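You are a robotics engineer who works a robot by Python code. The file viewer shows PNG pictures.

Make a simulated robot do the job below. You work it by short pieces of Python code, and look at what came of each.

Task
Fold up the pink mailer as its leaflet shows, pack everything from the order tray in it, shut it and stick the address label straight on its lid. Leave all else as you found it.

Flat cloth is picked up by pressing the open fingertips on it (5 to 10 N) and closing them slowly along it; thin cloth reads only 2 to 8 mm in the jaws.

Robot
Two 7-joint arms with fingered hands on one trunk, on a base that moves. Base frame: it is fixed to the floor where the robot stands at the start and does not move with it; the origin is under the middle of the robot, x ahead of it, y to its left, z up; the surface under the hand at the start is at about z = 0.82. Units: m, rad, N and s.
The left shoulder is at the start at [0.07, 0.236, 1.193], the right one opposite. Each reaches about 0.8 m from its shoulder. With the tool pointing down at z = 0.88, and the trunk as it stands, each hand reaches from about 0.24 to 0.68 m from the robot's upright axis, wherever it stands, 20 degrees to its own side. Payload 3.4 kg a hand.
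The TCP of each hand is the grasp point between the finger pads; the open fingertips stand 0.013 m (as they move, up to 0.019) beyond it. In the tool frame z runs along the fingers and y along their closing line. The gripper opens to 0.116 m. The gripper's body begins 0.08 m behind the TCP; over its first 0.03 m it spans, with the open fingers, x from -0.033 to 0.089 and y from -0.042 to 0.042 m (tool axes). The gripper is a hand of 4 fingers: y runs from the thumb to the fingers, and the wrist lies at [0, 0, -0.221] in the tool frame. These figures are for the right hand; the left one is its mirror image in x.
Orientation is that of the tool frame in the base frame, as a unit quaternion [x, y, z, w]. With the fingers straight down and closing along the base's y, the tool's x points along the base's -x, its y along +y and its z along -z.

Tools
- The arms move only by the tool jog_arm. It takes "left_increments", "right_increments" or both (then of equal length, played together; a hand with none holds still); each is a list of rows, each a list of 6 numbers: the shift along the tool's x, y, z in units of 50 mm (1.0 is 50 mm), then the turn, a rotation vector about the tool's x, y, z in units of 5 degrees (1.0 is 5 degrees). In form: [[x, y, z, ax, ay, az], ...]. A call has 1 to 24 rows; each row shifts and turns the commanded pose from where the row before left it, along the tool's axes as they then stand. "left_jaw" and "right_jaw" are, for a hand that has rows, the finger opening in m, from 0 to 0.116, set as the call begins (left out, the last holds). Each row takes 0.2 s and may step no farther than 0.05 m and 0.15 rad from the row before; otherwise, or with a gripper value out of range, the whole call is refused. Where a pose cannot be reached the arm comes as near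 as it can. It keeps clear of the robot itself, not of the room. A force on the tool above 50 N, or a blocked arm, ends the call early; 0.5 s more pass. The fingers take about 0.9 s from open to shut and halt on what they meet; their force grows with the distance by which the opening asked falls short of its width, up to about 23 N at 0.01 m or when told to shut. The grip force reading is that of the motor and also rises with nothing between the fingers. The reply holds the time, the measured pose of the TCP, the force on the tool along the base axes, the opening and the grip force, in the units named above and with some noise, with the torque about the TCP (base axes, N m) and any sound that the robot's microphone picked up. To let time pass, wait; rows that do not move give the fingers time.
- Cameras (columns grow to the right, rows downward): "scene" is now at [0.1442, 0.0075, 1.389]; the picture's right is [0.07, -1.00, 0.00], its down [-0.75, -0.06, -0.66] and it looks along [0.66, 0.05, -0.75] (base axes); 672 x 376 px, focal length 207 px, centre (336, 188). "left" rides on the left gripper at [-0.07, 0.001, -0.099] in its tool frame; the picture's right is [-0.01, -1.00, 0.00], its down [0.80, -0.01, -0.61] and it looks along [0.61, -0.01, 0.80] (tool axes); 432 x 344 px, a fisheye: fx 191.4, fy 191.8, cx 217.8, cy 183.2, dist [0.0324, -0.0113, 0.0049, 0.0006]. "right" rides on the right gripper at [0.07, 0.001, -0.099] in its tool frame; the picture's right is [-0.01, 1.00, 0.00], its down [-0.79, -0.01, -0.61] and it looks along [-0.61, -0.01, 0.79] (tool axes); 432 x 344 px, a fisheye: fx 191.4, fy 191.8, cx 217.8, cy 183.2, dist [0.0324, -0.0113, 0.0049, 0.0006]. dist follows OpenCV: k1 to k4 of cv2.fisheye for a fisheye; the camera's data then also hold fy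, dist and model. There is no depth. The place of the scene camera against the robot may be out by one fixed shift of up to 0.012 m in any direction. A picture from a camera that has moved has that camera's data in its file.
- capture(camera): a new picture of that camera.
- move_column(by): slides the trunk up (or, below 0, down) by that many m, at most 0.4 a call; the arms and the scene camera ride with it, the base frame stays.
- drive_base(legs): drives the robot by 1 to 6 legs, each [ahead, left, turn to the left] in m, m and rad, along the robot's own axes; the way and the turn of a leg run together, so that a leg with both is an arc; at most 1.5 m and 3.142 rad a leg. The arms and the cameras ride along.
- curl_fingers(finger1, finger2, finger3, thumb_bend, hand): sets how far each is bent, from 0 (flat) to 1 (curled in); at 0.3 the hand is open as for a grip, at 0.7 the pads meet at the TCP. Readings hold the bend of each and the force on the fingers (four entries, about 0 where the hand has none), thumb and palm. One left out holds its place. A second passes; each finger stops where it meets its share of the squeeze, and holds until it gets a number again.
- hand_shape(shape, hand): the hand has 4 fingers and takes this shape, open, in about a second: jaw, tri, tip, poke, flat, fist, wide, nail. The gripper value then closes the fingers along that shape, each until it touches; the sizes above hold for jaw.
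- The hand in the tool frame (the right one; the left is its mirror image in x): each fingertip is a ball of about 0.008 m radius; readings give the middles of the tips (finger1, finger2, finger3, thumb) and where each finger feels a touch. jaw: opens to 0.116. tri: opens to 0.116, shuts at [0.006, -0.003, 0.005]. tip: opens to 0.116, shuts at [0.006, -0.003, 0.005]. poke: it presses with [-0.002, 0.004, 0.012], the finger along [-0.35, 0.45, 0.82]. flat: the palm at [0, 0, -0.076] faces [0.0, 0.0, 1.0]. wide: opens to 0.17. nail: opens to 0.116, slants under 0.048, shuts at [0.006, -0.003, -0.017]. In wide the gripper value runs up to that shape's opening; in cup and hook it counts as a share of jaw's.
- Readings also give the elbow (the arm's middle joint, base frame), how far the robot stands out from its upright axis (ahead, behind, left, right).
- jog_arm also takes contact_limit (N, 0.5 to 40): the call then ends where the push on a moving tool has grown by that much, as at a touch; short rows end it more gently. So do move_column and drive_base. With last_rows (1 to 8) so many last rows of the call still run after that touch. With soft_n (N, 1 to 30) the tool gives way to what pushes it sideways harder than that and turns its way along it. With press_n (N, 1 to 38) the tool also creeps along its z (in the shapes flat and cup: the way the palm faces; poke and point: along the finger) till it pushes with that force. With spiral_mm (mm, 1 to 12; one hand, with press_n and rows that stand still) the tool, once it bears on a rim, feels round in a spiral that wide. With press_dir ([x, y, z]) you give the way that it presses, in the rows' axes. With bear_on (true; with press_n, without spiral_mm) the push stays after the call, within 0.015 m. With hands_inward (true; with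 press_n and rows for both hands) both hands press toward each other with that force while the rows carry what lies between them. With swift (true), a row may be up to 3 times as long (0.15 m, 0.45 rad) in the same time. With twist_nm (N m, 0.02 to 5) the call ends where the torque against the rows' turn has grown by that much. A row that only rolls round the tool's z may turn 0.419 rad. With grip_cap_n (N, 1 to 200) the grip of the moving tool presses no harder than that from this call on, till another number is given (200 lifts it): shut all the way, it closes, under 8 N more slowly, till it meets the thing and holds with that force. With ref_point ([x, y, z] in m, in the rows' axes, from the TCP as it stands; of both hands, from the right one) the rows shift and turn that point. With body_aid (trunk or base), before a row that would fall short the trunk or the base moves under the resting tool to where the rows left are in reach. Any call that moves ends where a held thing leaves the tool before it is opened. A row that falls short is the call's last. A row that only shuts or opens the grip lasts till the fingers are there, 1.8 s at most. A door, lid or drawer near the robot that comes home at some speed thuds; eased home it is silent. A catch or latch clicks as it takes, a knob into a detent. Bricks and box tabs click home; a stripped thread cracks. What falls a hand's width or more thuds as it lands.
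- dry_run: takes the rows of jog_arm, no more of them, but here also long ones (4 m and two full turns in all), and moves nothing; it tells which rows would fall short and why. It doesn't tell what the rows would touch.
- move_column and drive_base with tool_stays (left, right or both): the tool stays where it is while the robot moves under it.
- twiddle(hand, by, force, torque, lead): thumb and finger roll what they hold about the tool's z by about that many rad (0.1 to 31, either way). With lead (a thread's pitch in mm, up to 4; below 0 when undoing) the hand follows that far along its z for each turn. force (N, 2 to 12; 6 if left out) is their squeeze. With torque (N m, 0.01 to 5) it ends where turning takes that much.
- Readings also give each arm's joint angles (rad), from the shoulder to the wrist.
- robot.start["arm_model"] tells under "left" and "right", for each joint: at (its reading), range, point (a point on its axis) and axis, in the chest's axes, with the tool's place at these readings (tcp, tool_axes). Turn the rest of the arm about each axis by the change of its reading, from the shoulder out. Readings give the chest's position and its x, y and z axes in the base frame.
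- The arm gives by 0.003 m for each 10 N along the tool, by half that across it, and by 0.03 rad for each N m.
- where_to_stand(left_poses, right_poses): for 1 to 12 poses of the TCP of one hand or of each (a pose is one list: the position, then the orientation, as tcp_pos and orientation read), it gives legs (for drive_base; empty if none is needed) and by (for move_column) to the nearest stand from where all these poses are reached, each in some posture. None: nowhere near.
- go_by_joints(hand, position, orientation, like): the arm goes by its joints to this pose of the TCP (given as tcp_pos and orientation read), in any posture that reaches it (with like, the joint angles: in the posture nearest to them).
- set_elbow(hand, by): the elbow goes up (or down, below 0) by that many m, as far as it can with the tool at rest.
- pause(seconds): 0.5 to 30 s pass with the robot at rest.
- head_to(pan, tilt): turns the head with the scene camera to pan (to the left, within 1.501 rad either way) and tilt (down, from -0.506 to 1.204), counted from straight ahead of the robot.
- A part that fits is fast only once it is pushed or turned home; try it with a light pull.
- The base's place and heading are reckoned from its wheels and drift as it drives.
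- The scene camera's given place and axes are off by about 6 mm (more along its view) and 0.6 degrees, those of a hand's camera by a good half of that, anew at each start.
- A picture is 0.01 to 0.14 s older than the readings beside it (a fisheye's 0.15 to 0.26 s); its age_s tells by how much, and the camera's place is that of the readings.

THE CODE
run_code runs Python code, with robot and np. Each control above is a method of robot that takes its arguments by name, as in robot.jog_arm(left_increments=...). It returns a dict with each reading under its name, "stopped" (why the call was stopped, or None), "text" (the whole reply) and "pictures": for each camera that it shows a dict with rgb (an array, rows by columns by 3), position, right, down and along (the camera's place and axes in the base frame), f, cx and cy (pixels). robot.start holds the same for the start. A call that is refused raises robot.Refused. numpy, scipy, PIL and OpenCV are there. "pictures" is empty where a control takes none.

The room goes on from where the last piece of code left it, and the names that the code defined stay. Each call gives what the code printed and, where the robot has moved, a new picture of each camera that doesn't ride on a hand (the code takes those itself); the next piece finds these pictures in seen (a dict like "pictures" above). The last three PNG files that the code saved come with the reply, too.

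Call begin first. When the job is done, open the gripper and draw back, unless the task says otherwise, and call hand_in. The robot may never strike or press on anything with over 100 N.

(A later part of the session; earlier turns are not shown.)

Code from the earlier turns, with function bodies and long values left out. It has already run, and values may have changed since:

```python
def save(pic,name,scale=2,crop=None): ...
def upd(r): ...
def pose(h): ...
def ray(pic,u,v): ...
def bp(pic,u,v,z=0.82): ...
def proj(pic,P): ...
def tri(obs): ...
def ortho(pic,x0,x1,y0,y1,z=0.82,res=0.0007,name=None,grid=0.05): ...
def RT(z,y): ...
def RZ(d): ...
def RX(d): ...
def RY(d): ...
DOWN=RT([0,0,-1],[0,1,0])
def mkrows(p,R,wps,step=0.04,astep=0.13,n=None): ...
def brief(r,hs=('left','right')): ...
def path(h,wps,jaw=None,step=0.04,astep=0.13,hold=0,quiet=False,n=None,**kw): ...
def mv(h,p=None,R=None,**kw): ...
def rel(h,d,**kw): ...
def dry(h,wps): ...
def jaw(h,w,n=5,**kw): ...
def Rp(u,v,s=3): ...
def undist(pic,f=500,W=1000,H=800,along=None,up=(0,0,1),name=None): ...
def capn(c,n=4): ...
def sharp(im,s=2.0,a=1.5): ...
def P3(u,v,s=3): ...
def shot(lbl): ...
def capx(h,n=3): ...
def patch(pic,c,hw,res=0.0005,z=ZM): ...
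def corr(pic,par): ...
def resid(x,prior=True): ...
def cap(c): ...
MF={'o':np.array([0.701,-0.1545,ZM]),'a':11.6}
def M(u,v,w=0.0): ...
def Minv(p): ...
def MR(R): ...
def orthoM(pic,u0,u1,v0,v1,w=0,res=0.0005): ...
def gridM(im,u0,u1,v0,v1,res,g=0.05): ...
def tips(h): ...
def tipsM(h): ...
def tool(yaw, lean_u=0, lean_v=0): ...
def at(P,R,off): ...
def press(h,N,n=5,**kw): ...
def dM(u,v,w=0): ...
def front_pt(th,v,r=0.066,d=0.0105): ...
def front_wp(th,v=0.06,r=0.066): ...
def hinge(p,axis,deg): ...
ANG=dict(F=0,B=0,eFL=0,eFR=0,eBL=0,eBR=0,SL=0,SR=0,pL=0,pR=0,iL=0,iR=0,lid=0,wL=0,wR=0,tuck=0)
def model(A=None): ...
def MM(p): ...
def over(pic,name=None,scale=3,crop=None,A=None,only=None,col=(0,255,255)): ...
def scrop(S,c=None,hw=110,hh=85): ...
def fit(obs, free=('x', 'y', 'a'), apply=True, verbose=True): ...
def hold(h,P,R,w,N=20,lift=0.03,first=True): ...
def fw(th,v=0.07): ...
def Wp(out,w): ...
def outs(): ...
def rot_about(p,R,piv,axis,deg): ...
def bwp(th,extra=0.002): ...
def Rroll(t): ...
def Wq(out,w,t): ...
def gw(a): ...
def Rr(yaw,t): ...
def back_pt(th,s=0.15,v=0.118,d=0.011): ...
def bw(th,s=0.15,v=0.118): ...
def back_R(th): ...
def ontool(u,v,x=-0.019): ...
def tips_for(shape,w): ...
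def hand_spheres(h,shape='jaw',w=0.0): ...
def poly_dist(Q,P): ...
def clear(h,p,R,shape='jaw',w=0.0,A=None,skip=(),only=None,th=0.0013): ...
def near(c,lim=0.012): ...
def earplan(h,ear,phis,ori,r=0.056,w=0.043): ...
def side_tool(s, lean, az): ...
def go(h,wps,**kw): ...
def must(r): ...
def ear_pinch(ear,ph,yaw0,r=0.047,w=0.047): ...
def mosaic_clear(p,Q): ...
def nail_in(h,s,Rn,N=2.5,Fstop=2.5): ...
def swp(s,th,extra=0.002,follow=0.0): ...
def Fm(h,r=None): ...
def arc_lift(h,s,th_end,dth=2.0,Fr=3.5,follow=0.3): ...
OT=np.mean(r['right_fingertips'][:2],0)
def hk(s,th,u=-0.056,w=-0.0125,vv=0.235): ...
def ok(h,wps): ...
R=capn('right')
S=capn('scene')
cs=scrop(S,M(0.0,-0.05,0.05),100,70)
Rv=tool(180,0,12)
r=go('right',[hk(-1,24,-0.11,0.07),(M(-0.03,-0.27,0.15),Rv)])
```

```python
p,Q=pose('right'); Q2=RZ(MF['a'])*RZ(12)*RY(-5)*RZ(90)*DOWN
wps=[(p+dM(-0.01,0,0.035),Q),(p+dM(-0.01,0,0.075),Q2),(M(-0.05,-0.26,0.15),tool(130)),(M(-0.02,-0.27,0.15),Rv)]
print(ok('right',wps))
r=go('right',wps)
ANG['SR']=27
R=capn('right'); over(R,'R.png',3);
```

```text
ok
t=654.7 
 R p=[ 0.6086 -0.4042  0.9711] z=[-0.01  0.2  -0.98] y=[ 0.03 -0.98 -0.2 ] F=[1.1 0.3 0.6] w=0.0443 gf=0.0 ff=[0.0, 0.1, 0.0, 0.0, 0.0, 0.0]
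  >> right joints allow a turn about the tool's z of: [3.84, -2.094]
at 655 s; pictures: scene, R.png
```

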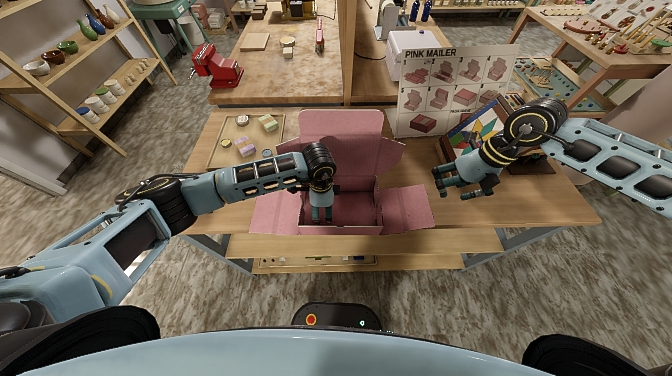

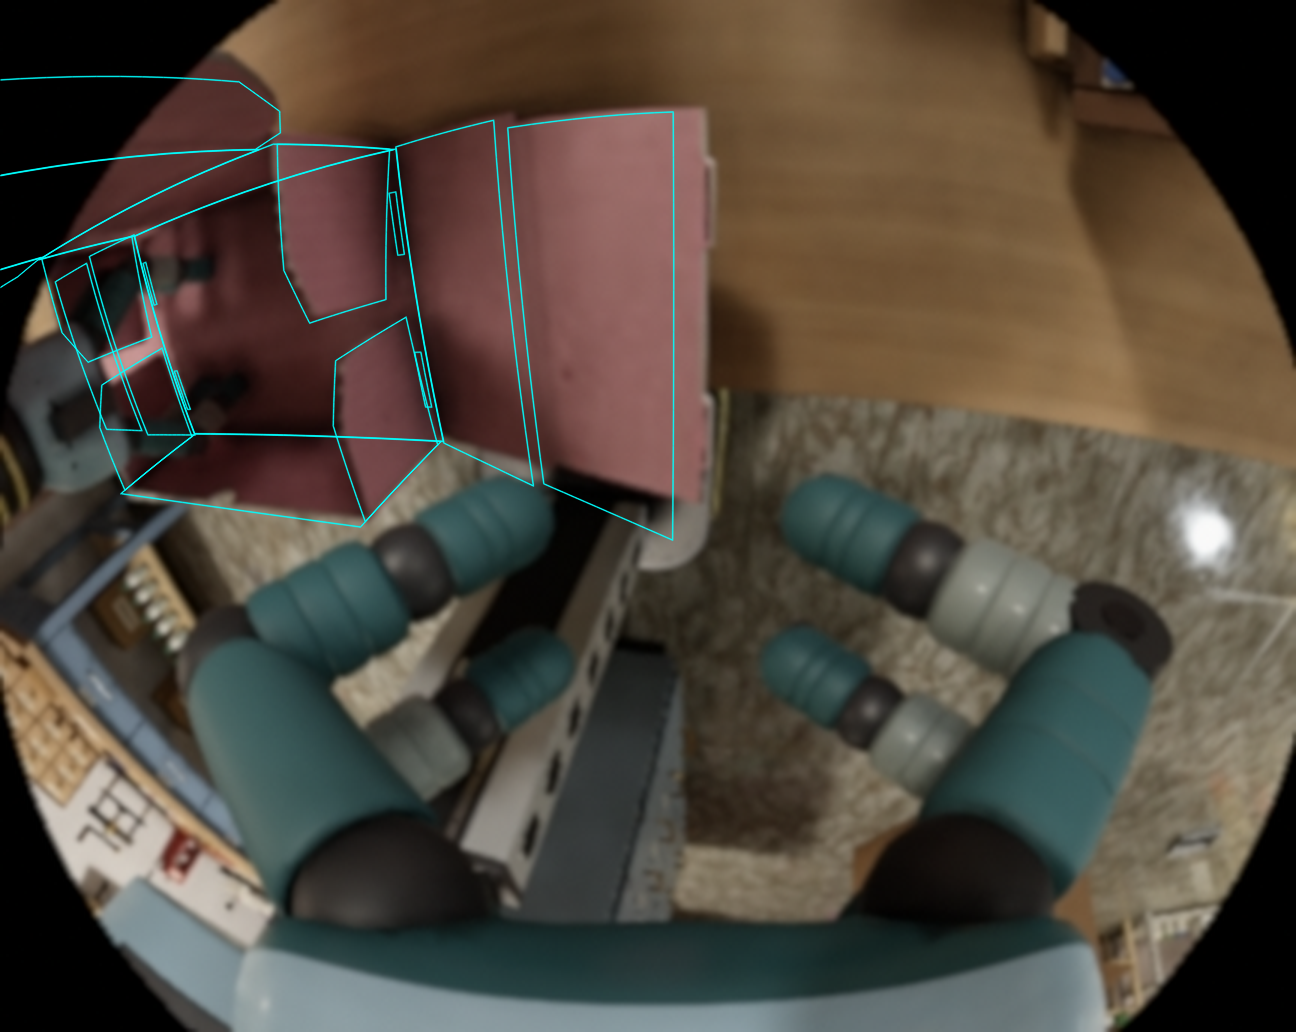

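```python
L=capn('left')
fit([(R,'iR',1,703,504),(R,'iR',2,705,109),(R,'SR',2,514,114),(R,'SR',1,548,473),(R,'F',2,362,514),(R,'B',2,277,134),(R,'F',1,128,487)],('x','y','a','SR','pR','F','B'))
ANG['iR']=ANG['pR']=ANG['pR']/2
def side_pt(s,th,r=0.145,d=0.0105,u=-0.005):
    t=np.radians(th); return M(u,s*(0.118+r*np.cos(t)+d*np.sin(t)),r*np.sin(t)-d*np.cos(t))
Rv=tool(180,0,12)
def sw(th,r=0.145,d=0.0105): return (at(side_pt(-1,th,r,d),Rv,OT),Rv)
t0=ANG['SR']
for th in (t0,45,70,90): print(th,near(clear('right',*sw(th),shape='nail',w=0.044,A={'SR':th}),0.02))
must(go('right',[sw(t0,0.178,-0.04),sw(t0,0.178,0.014),sw(t0,0.147,0.013)],contact_limit=3,quiet=True))
for seg in (np.arange(t0+3,60,4),np.arange(62,91,4)):
    r=must(go('right',[sw(t) for t in seg],hold=3,contact_limit=8))
ANG['SR']=88
R=capn('right'); over(R,'R.png',3); S=capn('scene'); cs=scrop(S,M(0.0,-0.05,0.05),100,70); over(S,'S.png',6,cs); L=capn('left'); over(L,'L.png',2);
```

```text
fit {'x': -1.0, 'y': -2.2, 'a': 1.1, 'SR': -5.8, 'pR': -1.3, 'F': 4.2, 'B': -1.7} err mm [2.8, 2.1, 1.3, 1.7, 0.4, 1.5, 5.6] 
  {'o': array([ 0.6143, -0.1365,  0.8215]), 'a': np.float64(3.3958211949882218)} {'SR': 21.2, 'pR': -1.3, 'F': 92.0, 'B': 82.6}
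21.187430104768435 {'iR': (-0.0023, 'dist'), 'SR': (0.0192, 'tip')}
45 {'iR': (0.0008, 'tip')}
70 {'iR': (0.0004, 'tip')}
90 {'iR': (0.0, 'tip')}
t=665.7 
 R p=[ 0.6203 -0.3151  0.9276] z=[-0.01  0.21 -0.98] y=[ 0.06 -0.98 -0.21] F=[ 0.4  0.  -1.5] w=0.0445 gf=0.1 ff=[0.7, 0.1, 0.0, 0.1, 0.1, 0.0]
  >> right joints allow a turn about the tool's z of: [3.665, -2.269]
t=670.4 
 R p=[ 0.6152 -0.2356  0.9559] z=[-0.01  0.21 -0.98] y=[ 0.06 -0.98 -0.21] F=[-0.5  0.1 -0.1] w=0.0445 gf=0.1 ff=[0.5, 0.2, 0.0, 0.1, 0.0, 0.0]
  >> right joints allow a turn about the tool's z of: [3.491, -2.443]
at 670 s; pictures: scene, R.png, S.png, L.png
```

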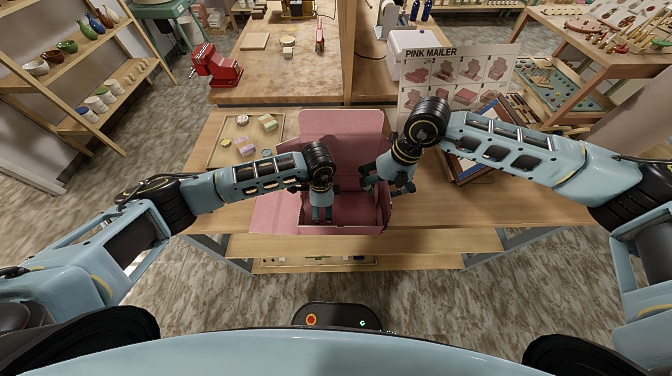

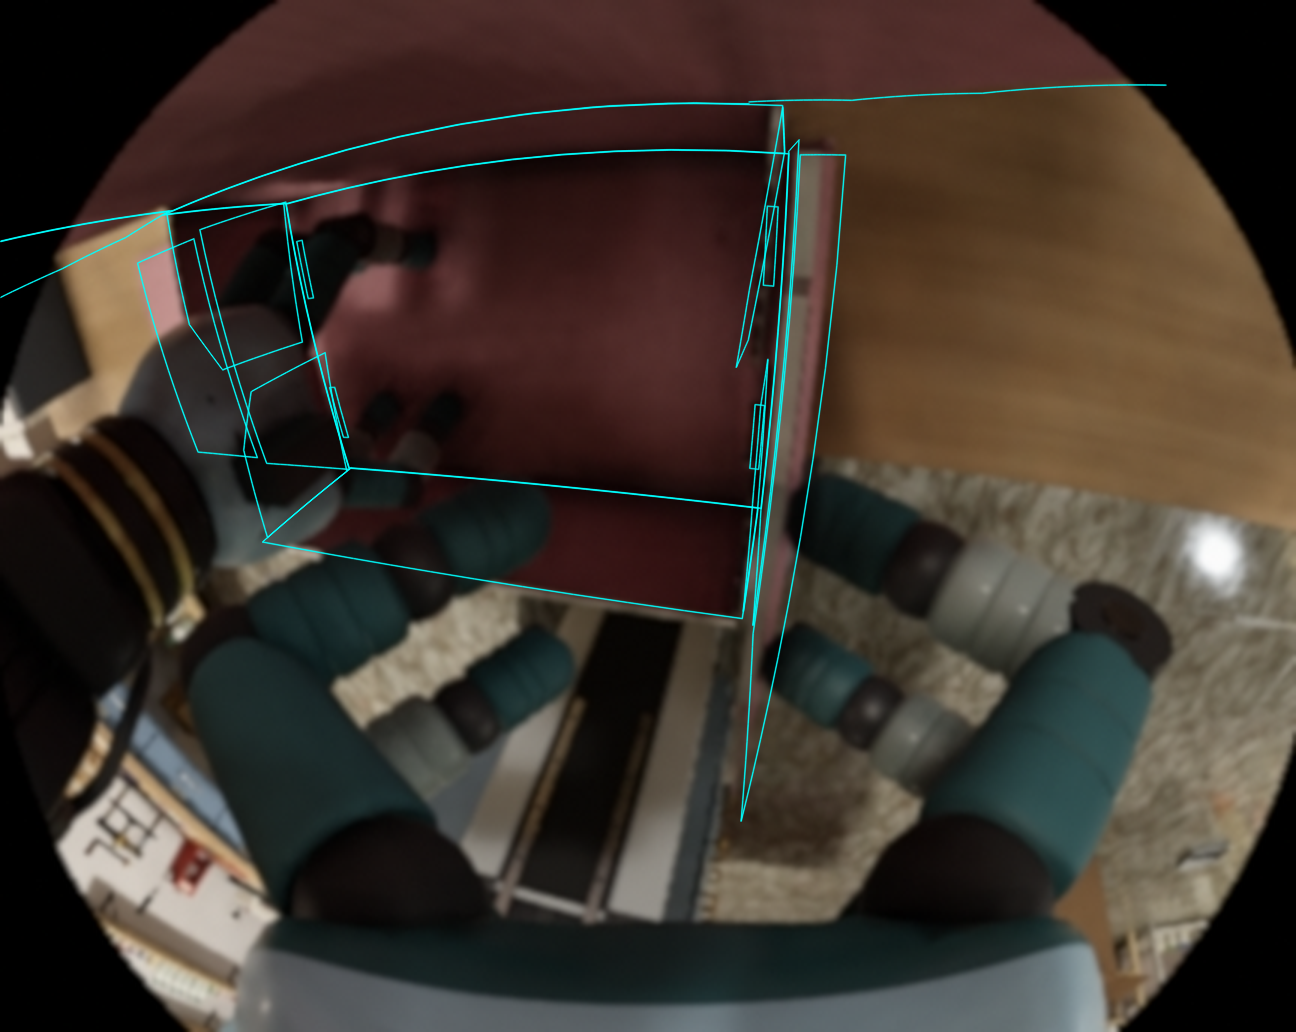

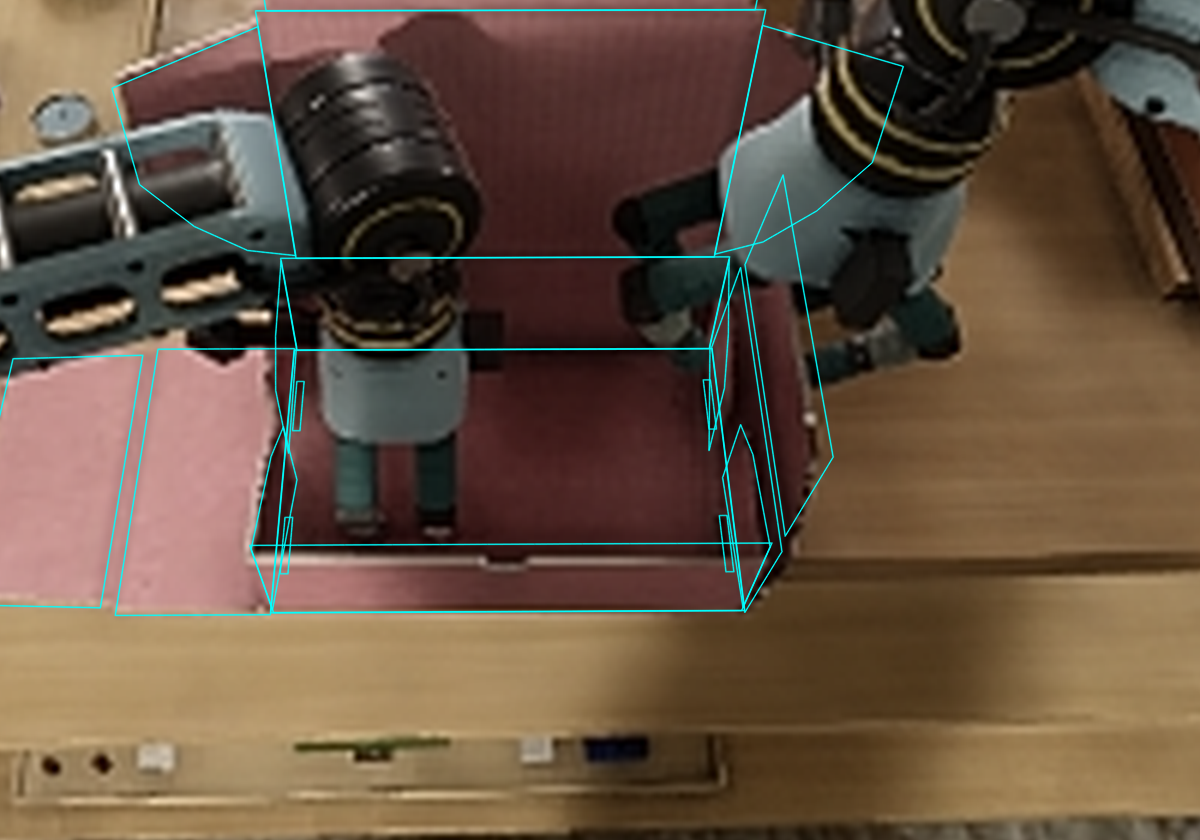

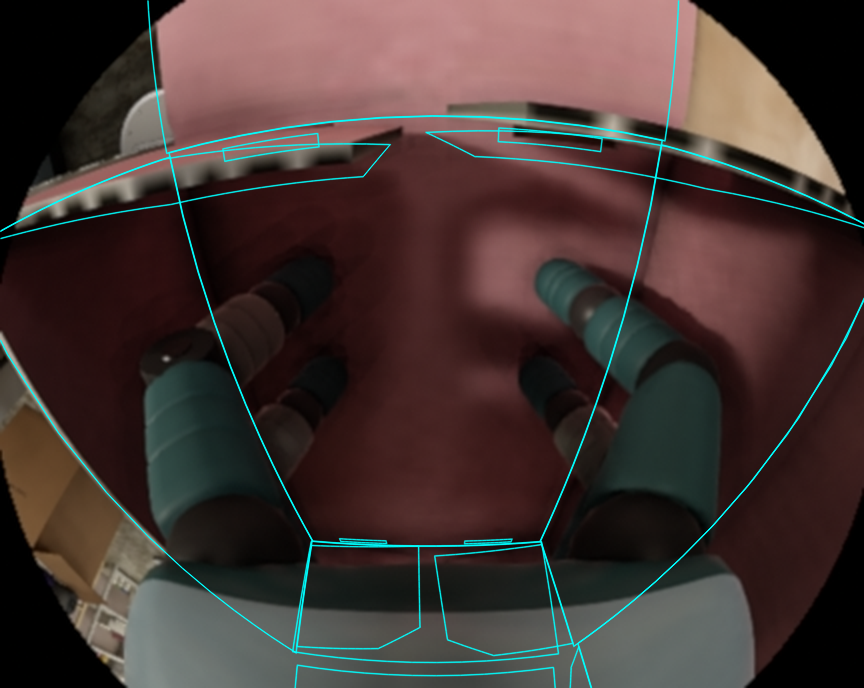

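```python
fit([(L,'SL',(0,1),160,40,2),(L,'SL',(2,3),695,40,2),(L,'slotL1',1,602,139,2),(L,'slotL1',0,514,134,2),(R,'B',2,776,104),(R,'F',2,738,622),(R,'F',(1,2),570,603)],('x','y','a','F','B'))
def flap_pt(s,ps,r=0.064,d=0.0105,u=-0.005,pv=0.1155,pw=0.079):
    t=np.radians(ps); return M(u,s*(pv-r*np.sin(t)+d*np.cos(t)),pw+r*np.cos(t)+d*np.sin(t))
def fwp(ps): Q=tool(180,0,12+ps*0.35); return (at(flap_pt(-1,ps),Q,OT),Q)
r=must(go('right',[fwp(t) for t in np.arange(6,37,6)],hold=3,contact_limit=8))
ANG.update(SR=90,pR=18,iR=18)
R=capn('right'); over(R,'R.png',3); S=capn('scene'); cs=scrop(S,M(0.0,-0.05,0.05),100,70); over(S,'S.png',6,cs);
```

```text
fit {'x': 4.1, 'y': 2.3, 'a': 0.2, 'F': -6.1, 'B': 3.5} err mm [0.1, 2.7, 3.6, 0.7, 1.0, 1.1, 0.9] 
  {'o': array([ 0.6184, -0.1341,  0.8215]), 'a': np.float64(3.6247560498350673)} {'F': 85.9, 'B': 86.1}
t=673.2 
 R p=[ 0.6182 -0.1893  0.9569] z=[-0.03  0.42 -0.91] y=[ 0.05 -0.91 -0.42] F=[ 0.7 -1.8  0.5] w=0.0443 gf=0.0 ff=[1.9, 0.0, 0.1, 0.1, 0.1, 0.1]
  >> right joints allow a turn about the tool's z of: [3.491, -2.443]
at 673 s; pictures: scene, R.png, S.png
```

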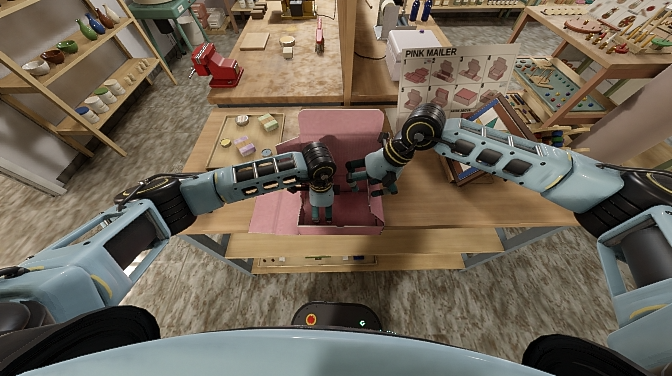

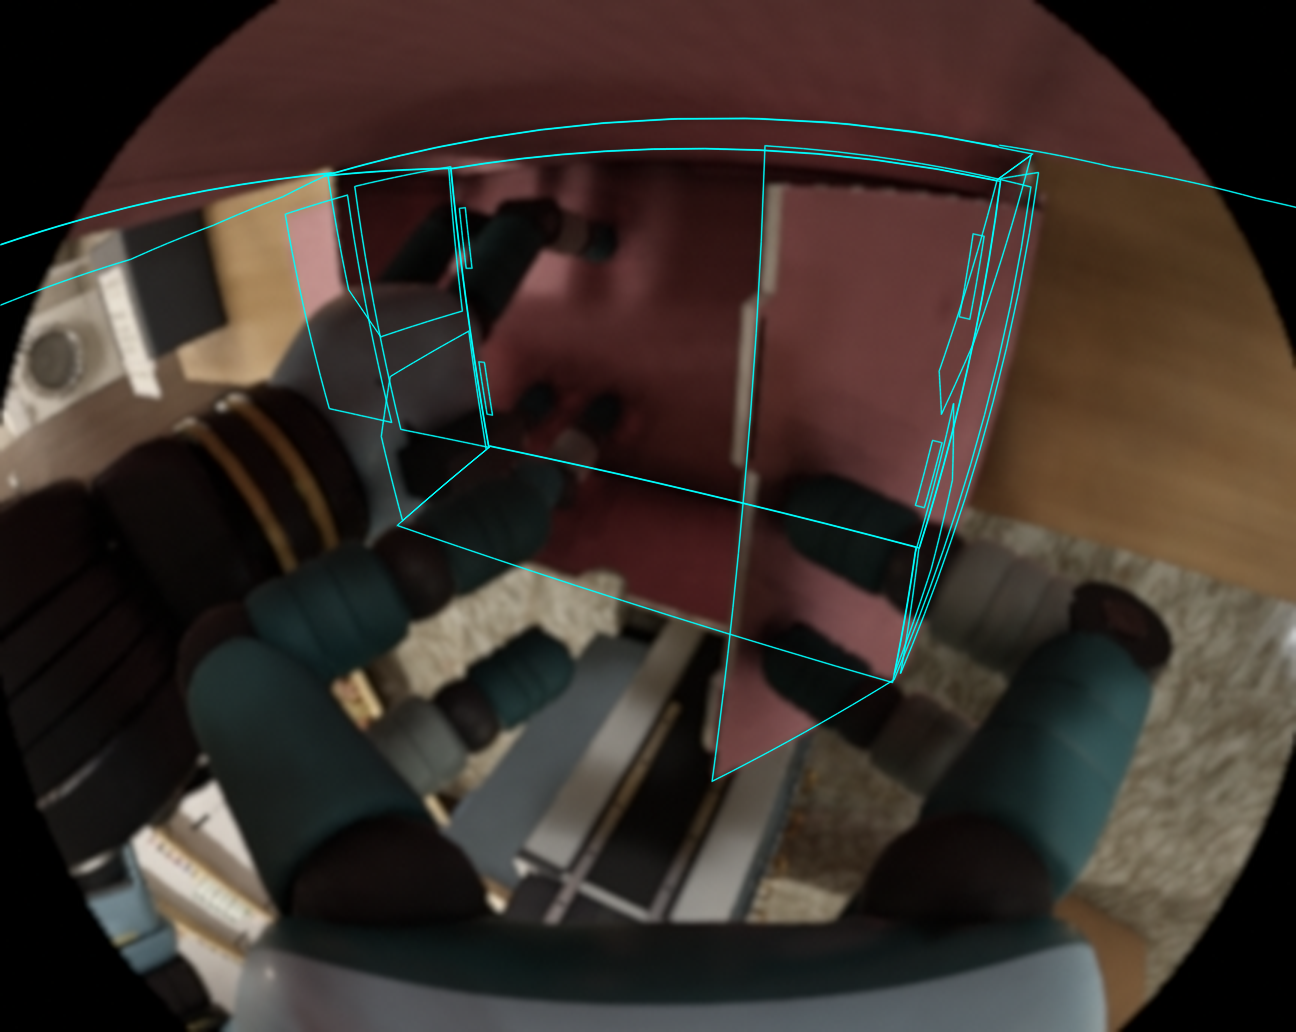

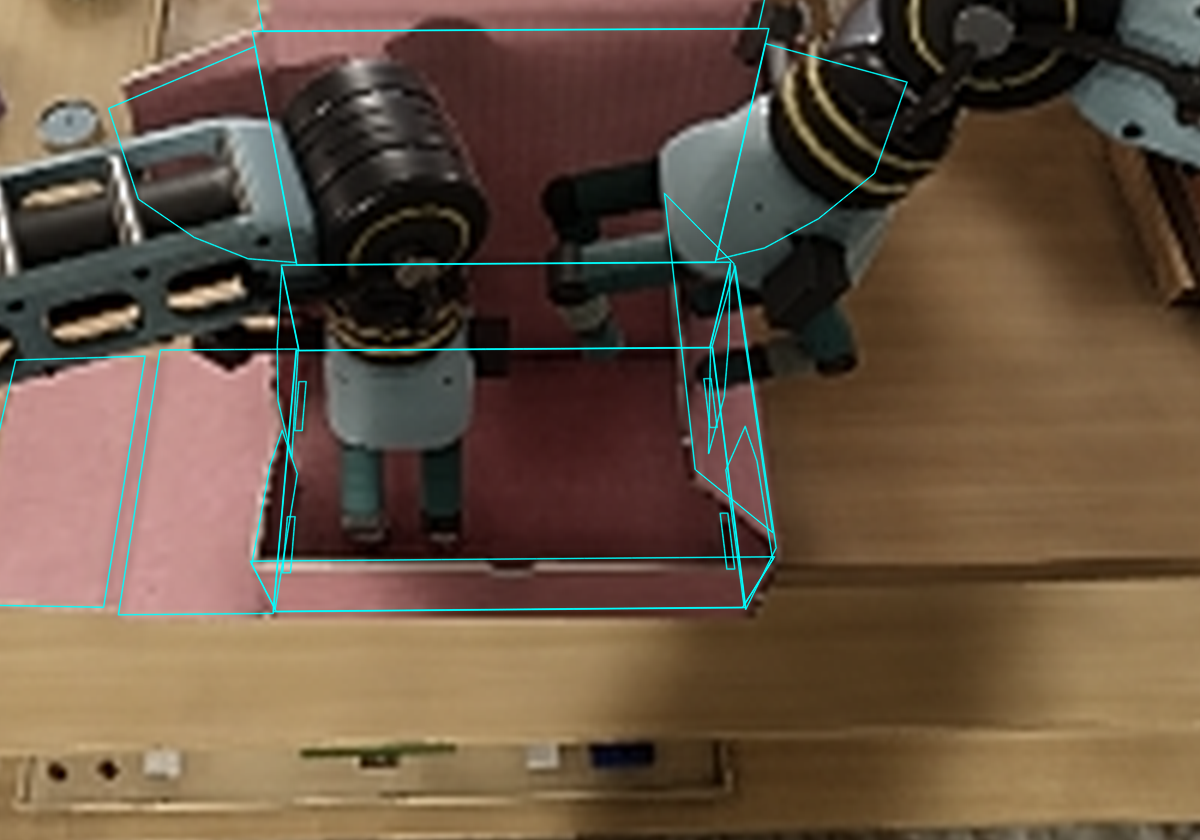

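```python
Rv=tool(180,0,12)
r=go('right',[fwp(18),sw(90),sw(80),sw(72),sw(66)],hold=2)
r=go('right',[(pose('right')[0]+[0,0,0.05],None)],quiet=True)
upd(robot.hand_shape(shape='jaw',hand='right')); r=jaw('right',0.07,n=4); print(r['right_fingertips'])
ANG.update(SR=62,pR=8,iR=8)
R=capn('right'); over(R,'R.png',3); S=capn('scene'); cs=scrop(S,M(0.0,-0.05,0.05),100,70); over(S,'S.png',6,cs);
```

```text
t=674.7 
 R p=[ 0.6229 -0.2921  0.9404] z=[-0.02  0.21 -0.98] y=[ 0.06 -0.98 -0.21] F=[ 0.   0.4 -0.9] w=0.0445 gf=0.1 ff=[0.0, 0.0, 0.0, 0.1, 0.1, 0.0]
  >> right joints allow a turn about the tool's z of: [3.665, -2.269]
t=678.7 
 R p=[ 0.6218 -0.2922  0.9907] z=[-0.02  0.21 -0.98] y=[ 0.06 -0.98 -0.21] F=[-0.5  0.  -0.6] w=0.0702 gf=0.0 ff=[0.1, 0.1, 0.0, 0.0, 0.1, 0.1]
  >> right joints allow a turn about the tool's z of: [3.491, -2.269]
[[0.0185, 0.0428, 0.0046], [-0.0194, 0.0429, 0.0051], [-0.0195, -0.043, 0.0055], [0.0181, -0.0428, 0.0049]]
at 679 s; pictures: scene, R.png, S.png
```

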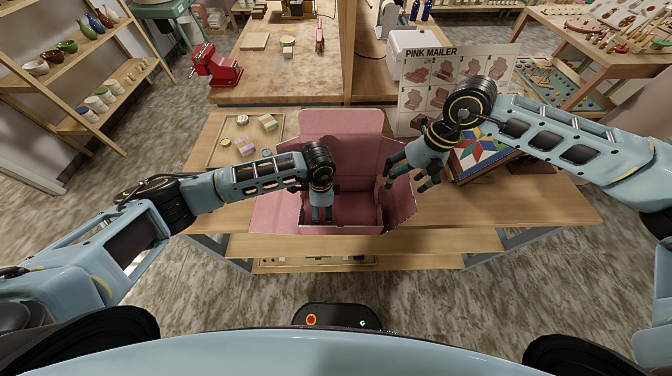

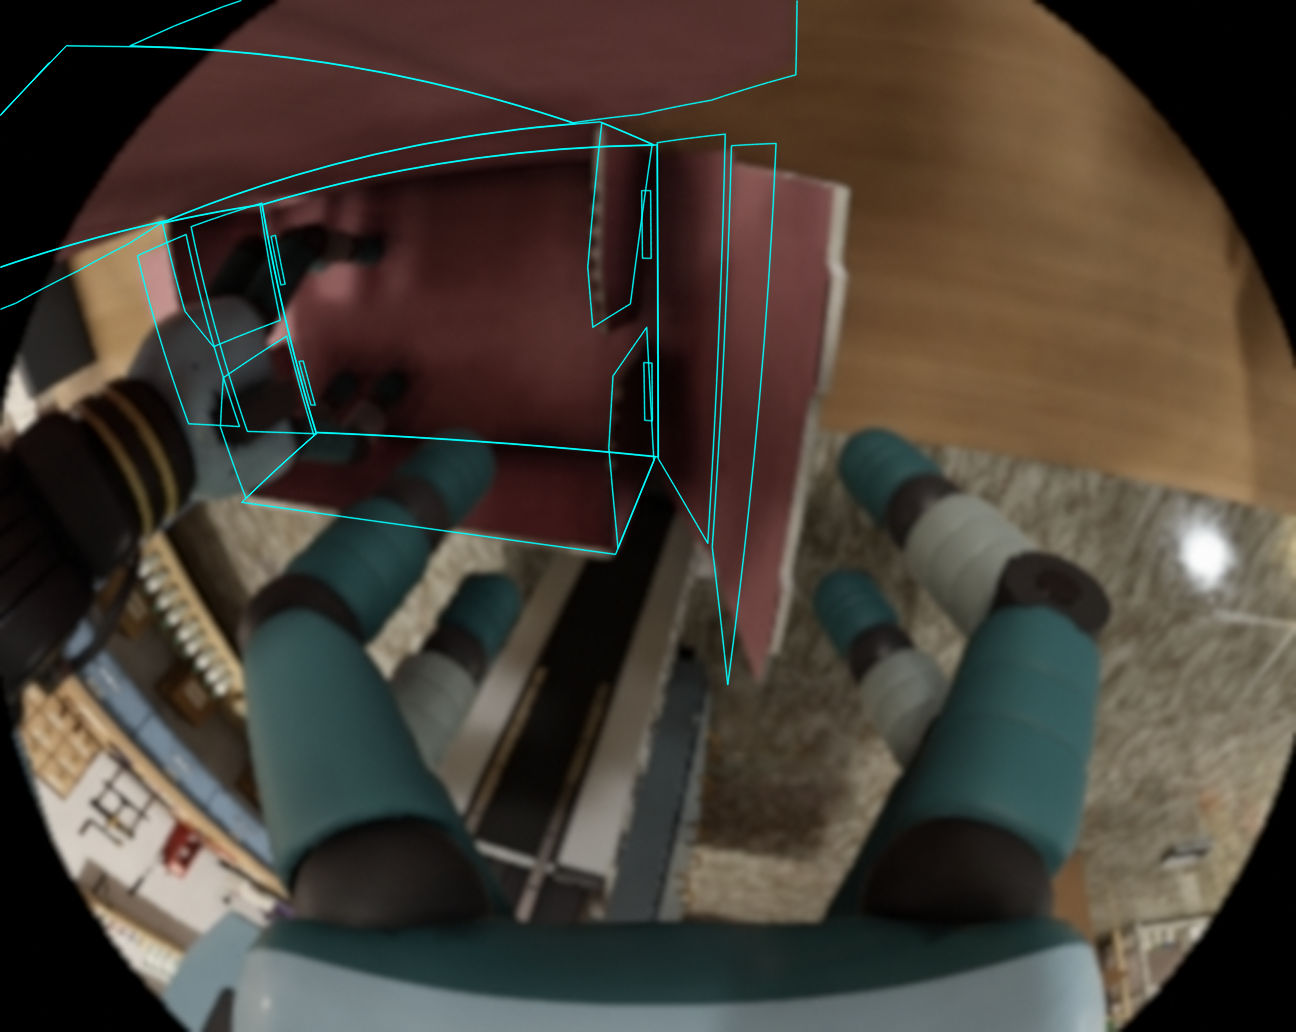

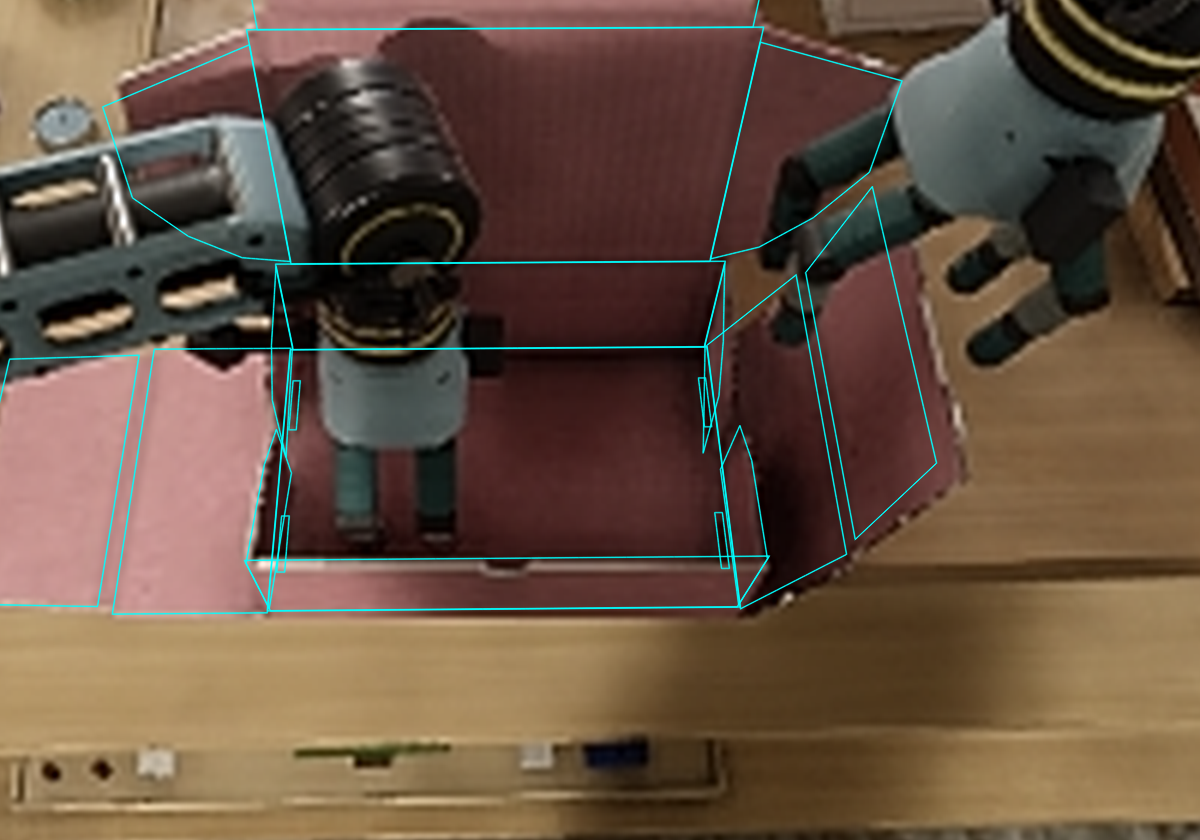

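```python
fit([(R,'iR',2,842,187),(R,'iR',1,760,683),(R,'SR',2,726,152),(R,'B',2,599,130),(R,'F',2,612,558),(L,'SL',(0,1),160,40,2),(L,'SL',(2,3),695,40,2)],('x','y','a','F','B','SR','pR'))
def flap_c(s,S_,ps,r,d=0.0095,u=-0.006,split=0.5):
    a=np.radians(S_); b=a+np.radians(ps*split); c=a+np.radians(ps)
    q=np.array([0.118,0])+0.077*np.array([np.cos(a),np.sin(a)])+0.0075*np.array([np.cos(b),np.sin(b)])+r*np.array([np.cos(c),np.sin(c)])+d*np.array([np.sin(c),-np.cos(c)])
    return np.array([u,s*q[0],q[1]])
def roll_wp(s,S_,ps,w,lean,r=0.062):
    Q=tool(180 if s<0 else 0,0,-s*lean); return (at(MM(flap_c(s,S_,ps,r)),Q,[0,-(w/2+0.008),0.005]),Q)
h='right'; s=-1
seq=[(56,4,.07,28,.066),(70,4,.07,26,.066),(82,6,.07,24,.065),(90,12,.07,22,.064),(90,30,.07,20,.063),(90,50,.07,16,.062),(90,70,.07,13,.062),(90,90,.07,10,.062),(90,105,.07,7,.061)]
for q in seq:
    print(q,Minv(roll_wp(s,*q)[0]).round(3),near(clear(h,*roll_wp(s,*q),w=q[2],A={'SR':q[0],'pR':q[1]/2,'iR':q[1]/2}),0.012))
w0=roll_wp(s,*seq[0])
must(go(h,[(w0[0]+dM(0,0,0.05),w0[1])],quiet=True))
must(go(h,[w0],contact_limit=3,quiet=True))
must(go(h,[roll_wp(s,*q) for q in seq[1:5]],step=0.01,hold=2,contact_limit=8))
must(go(h,[roll_wp(s,*q) for q in seq[5:]],step=0.008,hold=3,contact_limit=8))
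ANG.update(SR=90,pR=52,iR=52)
R=capn('right'); over(R,'R.png',3); S=capn('scene'); cs=scrop(S,M(0.0,-0.05,0.05),100,70); over(S,'S.png',6,cs);
```

```text
fit {'x': -2.0, 'y': 1.2, 'a': -1.2, 'F': 1.1, 'B': -1.2, 'SR': -0.4, 'pR': -9.2} err mm [1.5, 2.2, 0.8, 0.6, 1.6, 0.9, 1.7] 
  {'o': array([ 0.6164, -0.1329,  0.8215]), 'a': np.float64(2.419792053333418)} {'F': 87.0, 'B': 85.0, 'SR': 61.6, 'pR': -1.2}
(56, 4, 0.07, 28, 0.066) [-0.006 -0.247  0.107] {'iR': (-0.0023, 'dist')}
(70, 4, 0.07, 26, 0.066) [-0.006 -0.215  0.126] {'iR': (-0.0008, 'dist')}
(82, 6, 0.07, 24, 0.065) [-0.006 -0.182  0.135] {'iR': (0.0002, 'tip')}
(90, 12, 0.07, 22, 0.064) [-0.006 -0.155  0.138] {'iR': (0.0001, 'tip')}
(90, 30, 0.07, 20, 0.063) [-0.006 -0.135  0.134] {'iR': (0.0001, 'tip')}
(90, 50, 0.07, 16, 0.062) [-0.006 -0.116  0.124] {'iR': (-0.0, 'tip')}
(90, 70, 0.07, 13, 0.062) [-0.006 -0.102  0.108] {'iR': (-0.0001, 'tip'), 'wR': (0.008, 'cam')}
(90, 90, 0.07, 10, 0.062) [-0.006 -0.094  0.089] {'iR': (-0.0002, 'tip'), 'wR': (0.0064, 'cam'), 'lid': (0.0066, 'cam'), 'SR': (0.0081, 'tip'), 'eFR': (0.0115, 'tip')}
(90, 105, 0.07, 7, 0.061) [-0.006 -0.094  0.075] {'iR': (-0.0002, 'tip'), 'lid': (0.0052, 'cam'), 'wR': (0.0053, 'cam'), 'SR': (0.0087, 'tip'), 'eFR': (0.0115, 'tip')}
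t=689.6 
 R p=[ 0.6148 -0.2673  0.9544] z=[-0.01  0.35 -0.94] y=[ 0.04 -0.94 -0.35] F=[-0.6 -1.1  0. ] w=0.0688 gf=0.0 ff=[0.0, 0.0, 1.1, 0.0, 0.0, 0.0]
  >> right joints allow a turn about the tool's z of: [3.665, -2.269]
t=693.5 
 R p=[ 0.616  -0.2271  0.8942] z=[-0.01  0.13 -0.99] y=[ 0.05 -0.99 -0.13] F=[ 0.  -0.7  1.7] w=0.0696 gf=0.1 ff=[0.1, 0.0, 0.8, 0.0, 0.7, 0.1]
  >> right joints allow a turn about the tool's z of: [3.491, -2.443]
at 694 s; pictures: scene, R.png, S.png
```

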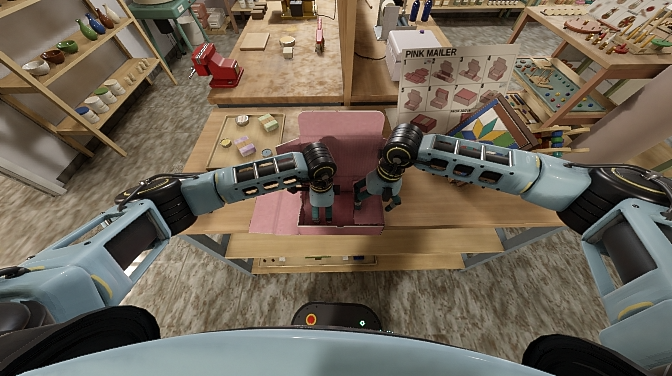

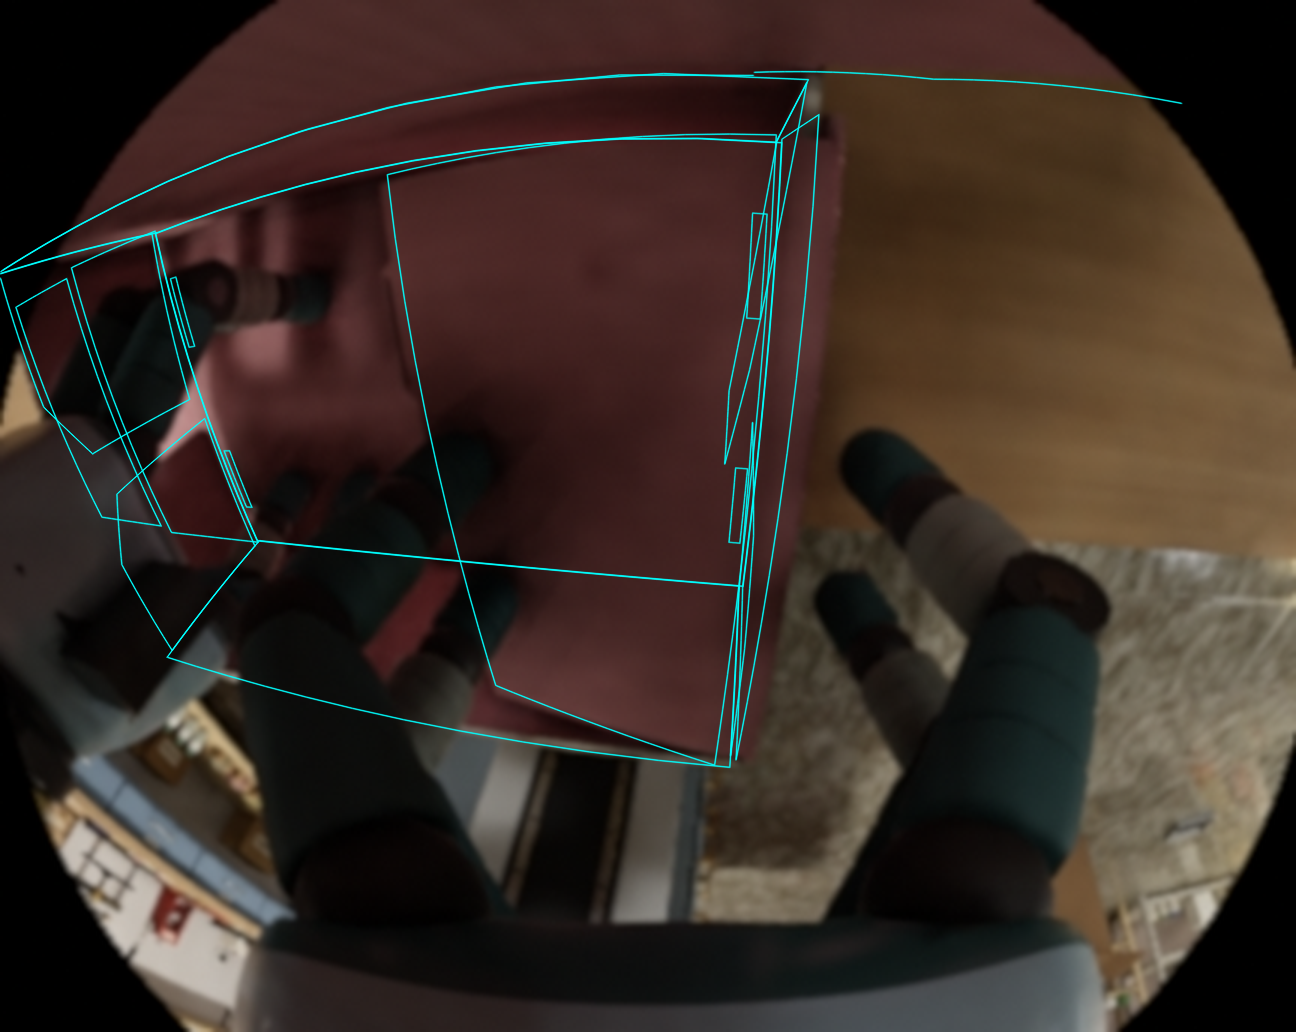

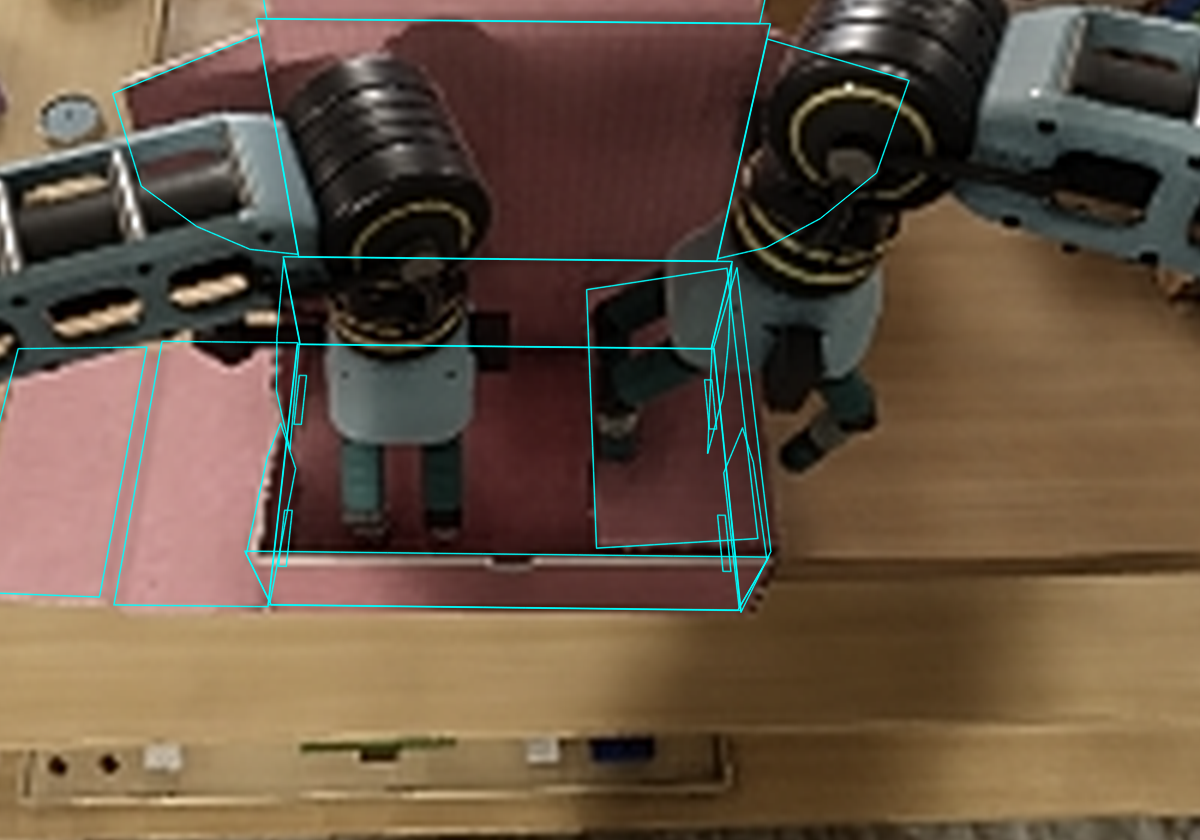

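```python
def squeeze_step(h,s,ps,lean,u,r=0.06,cap=12,vo=0.1285):
    c=flap_c(s,90,ps,r,u=u); w=max(0.0,(vo-s*c[1])/np.cos(np.radians(lean))-0.016)
    Q=tool(180 if s<0 else 0,0,-s*lean); p=at(MM(c),Q,[0,-(w/2+0.008),0.005])
    rr=path(h,[(p,Q)],n=3,hold=2,jaw=float(w),quiet=True,grip_cap_n=cap)
    print(ps,'w %.3f/%.3f'%(w,rr[h+'_grip_width']),Minv(pose(h)[0]).round(4),Fm(h).round(1),rr[h+'_finger forces'],[l for l in rr['text'].split('\n') if 'sound' in l or 'click' in l or 'hear' in l]); return rr
for ps,lean,u in [(115,5,-.007),(125,3,-.009),(135,1,-.011),(145,0,-.012),(153,0,-.012),(160,0,-.012)]:
    rr=squeeze_step('right',-1,ps,lean,u)
    if max(rr['right_finger forces'])>7 or rr['stopped']: break
ANG.update(SR=90,pR=ps/2,iR=ps/2)
R=capn('right'); over(R,'R.png',3); L=capn('left'); over(L,'L.png',3);
```

```text
t=695.4 STOPPED: stopped in row 5 (right hand): the held thing left the tool; the commanded pose is now the measured one 
 R p=[ 0.6128 -0.2254  0.8891] z=[ 0.    0.09 -1.  ] y=[ 0.05 -1.   -0.09] F=[-0.3 -0.2  1.2] w=0.0601 gf=0.0 ff=[0.1, 0.0, 0.2, 0.1, 0.7, 0.0]
  >> right joints allow a turn about the tool's z of: [3.491, -2.618]
  >> stopped in row 5 (right hand): the held thing left the tool; the commanded pose is now the measured one
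115 w 0.060/0.060 [-0.0075 -0.0923  0.0676] [-0.3 -0.2  1.2] [0.1, 0.0, 0.2, 0.1, 0.7, 0.0] []
at 696 s; pictures: scene, R.png, L.png
```

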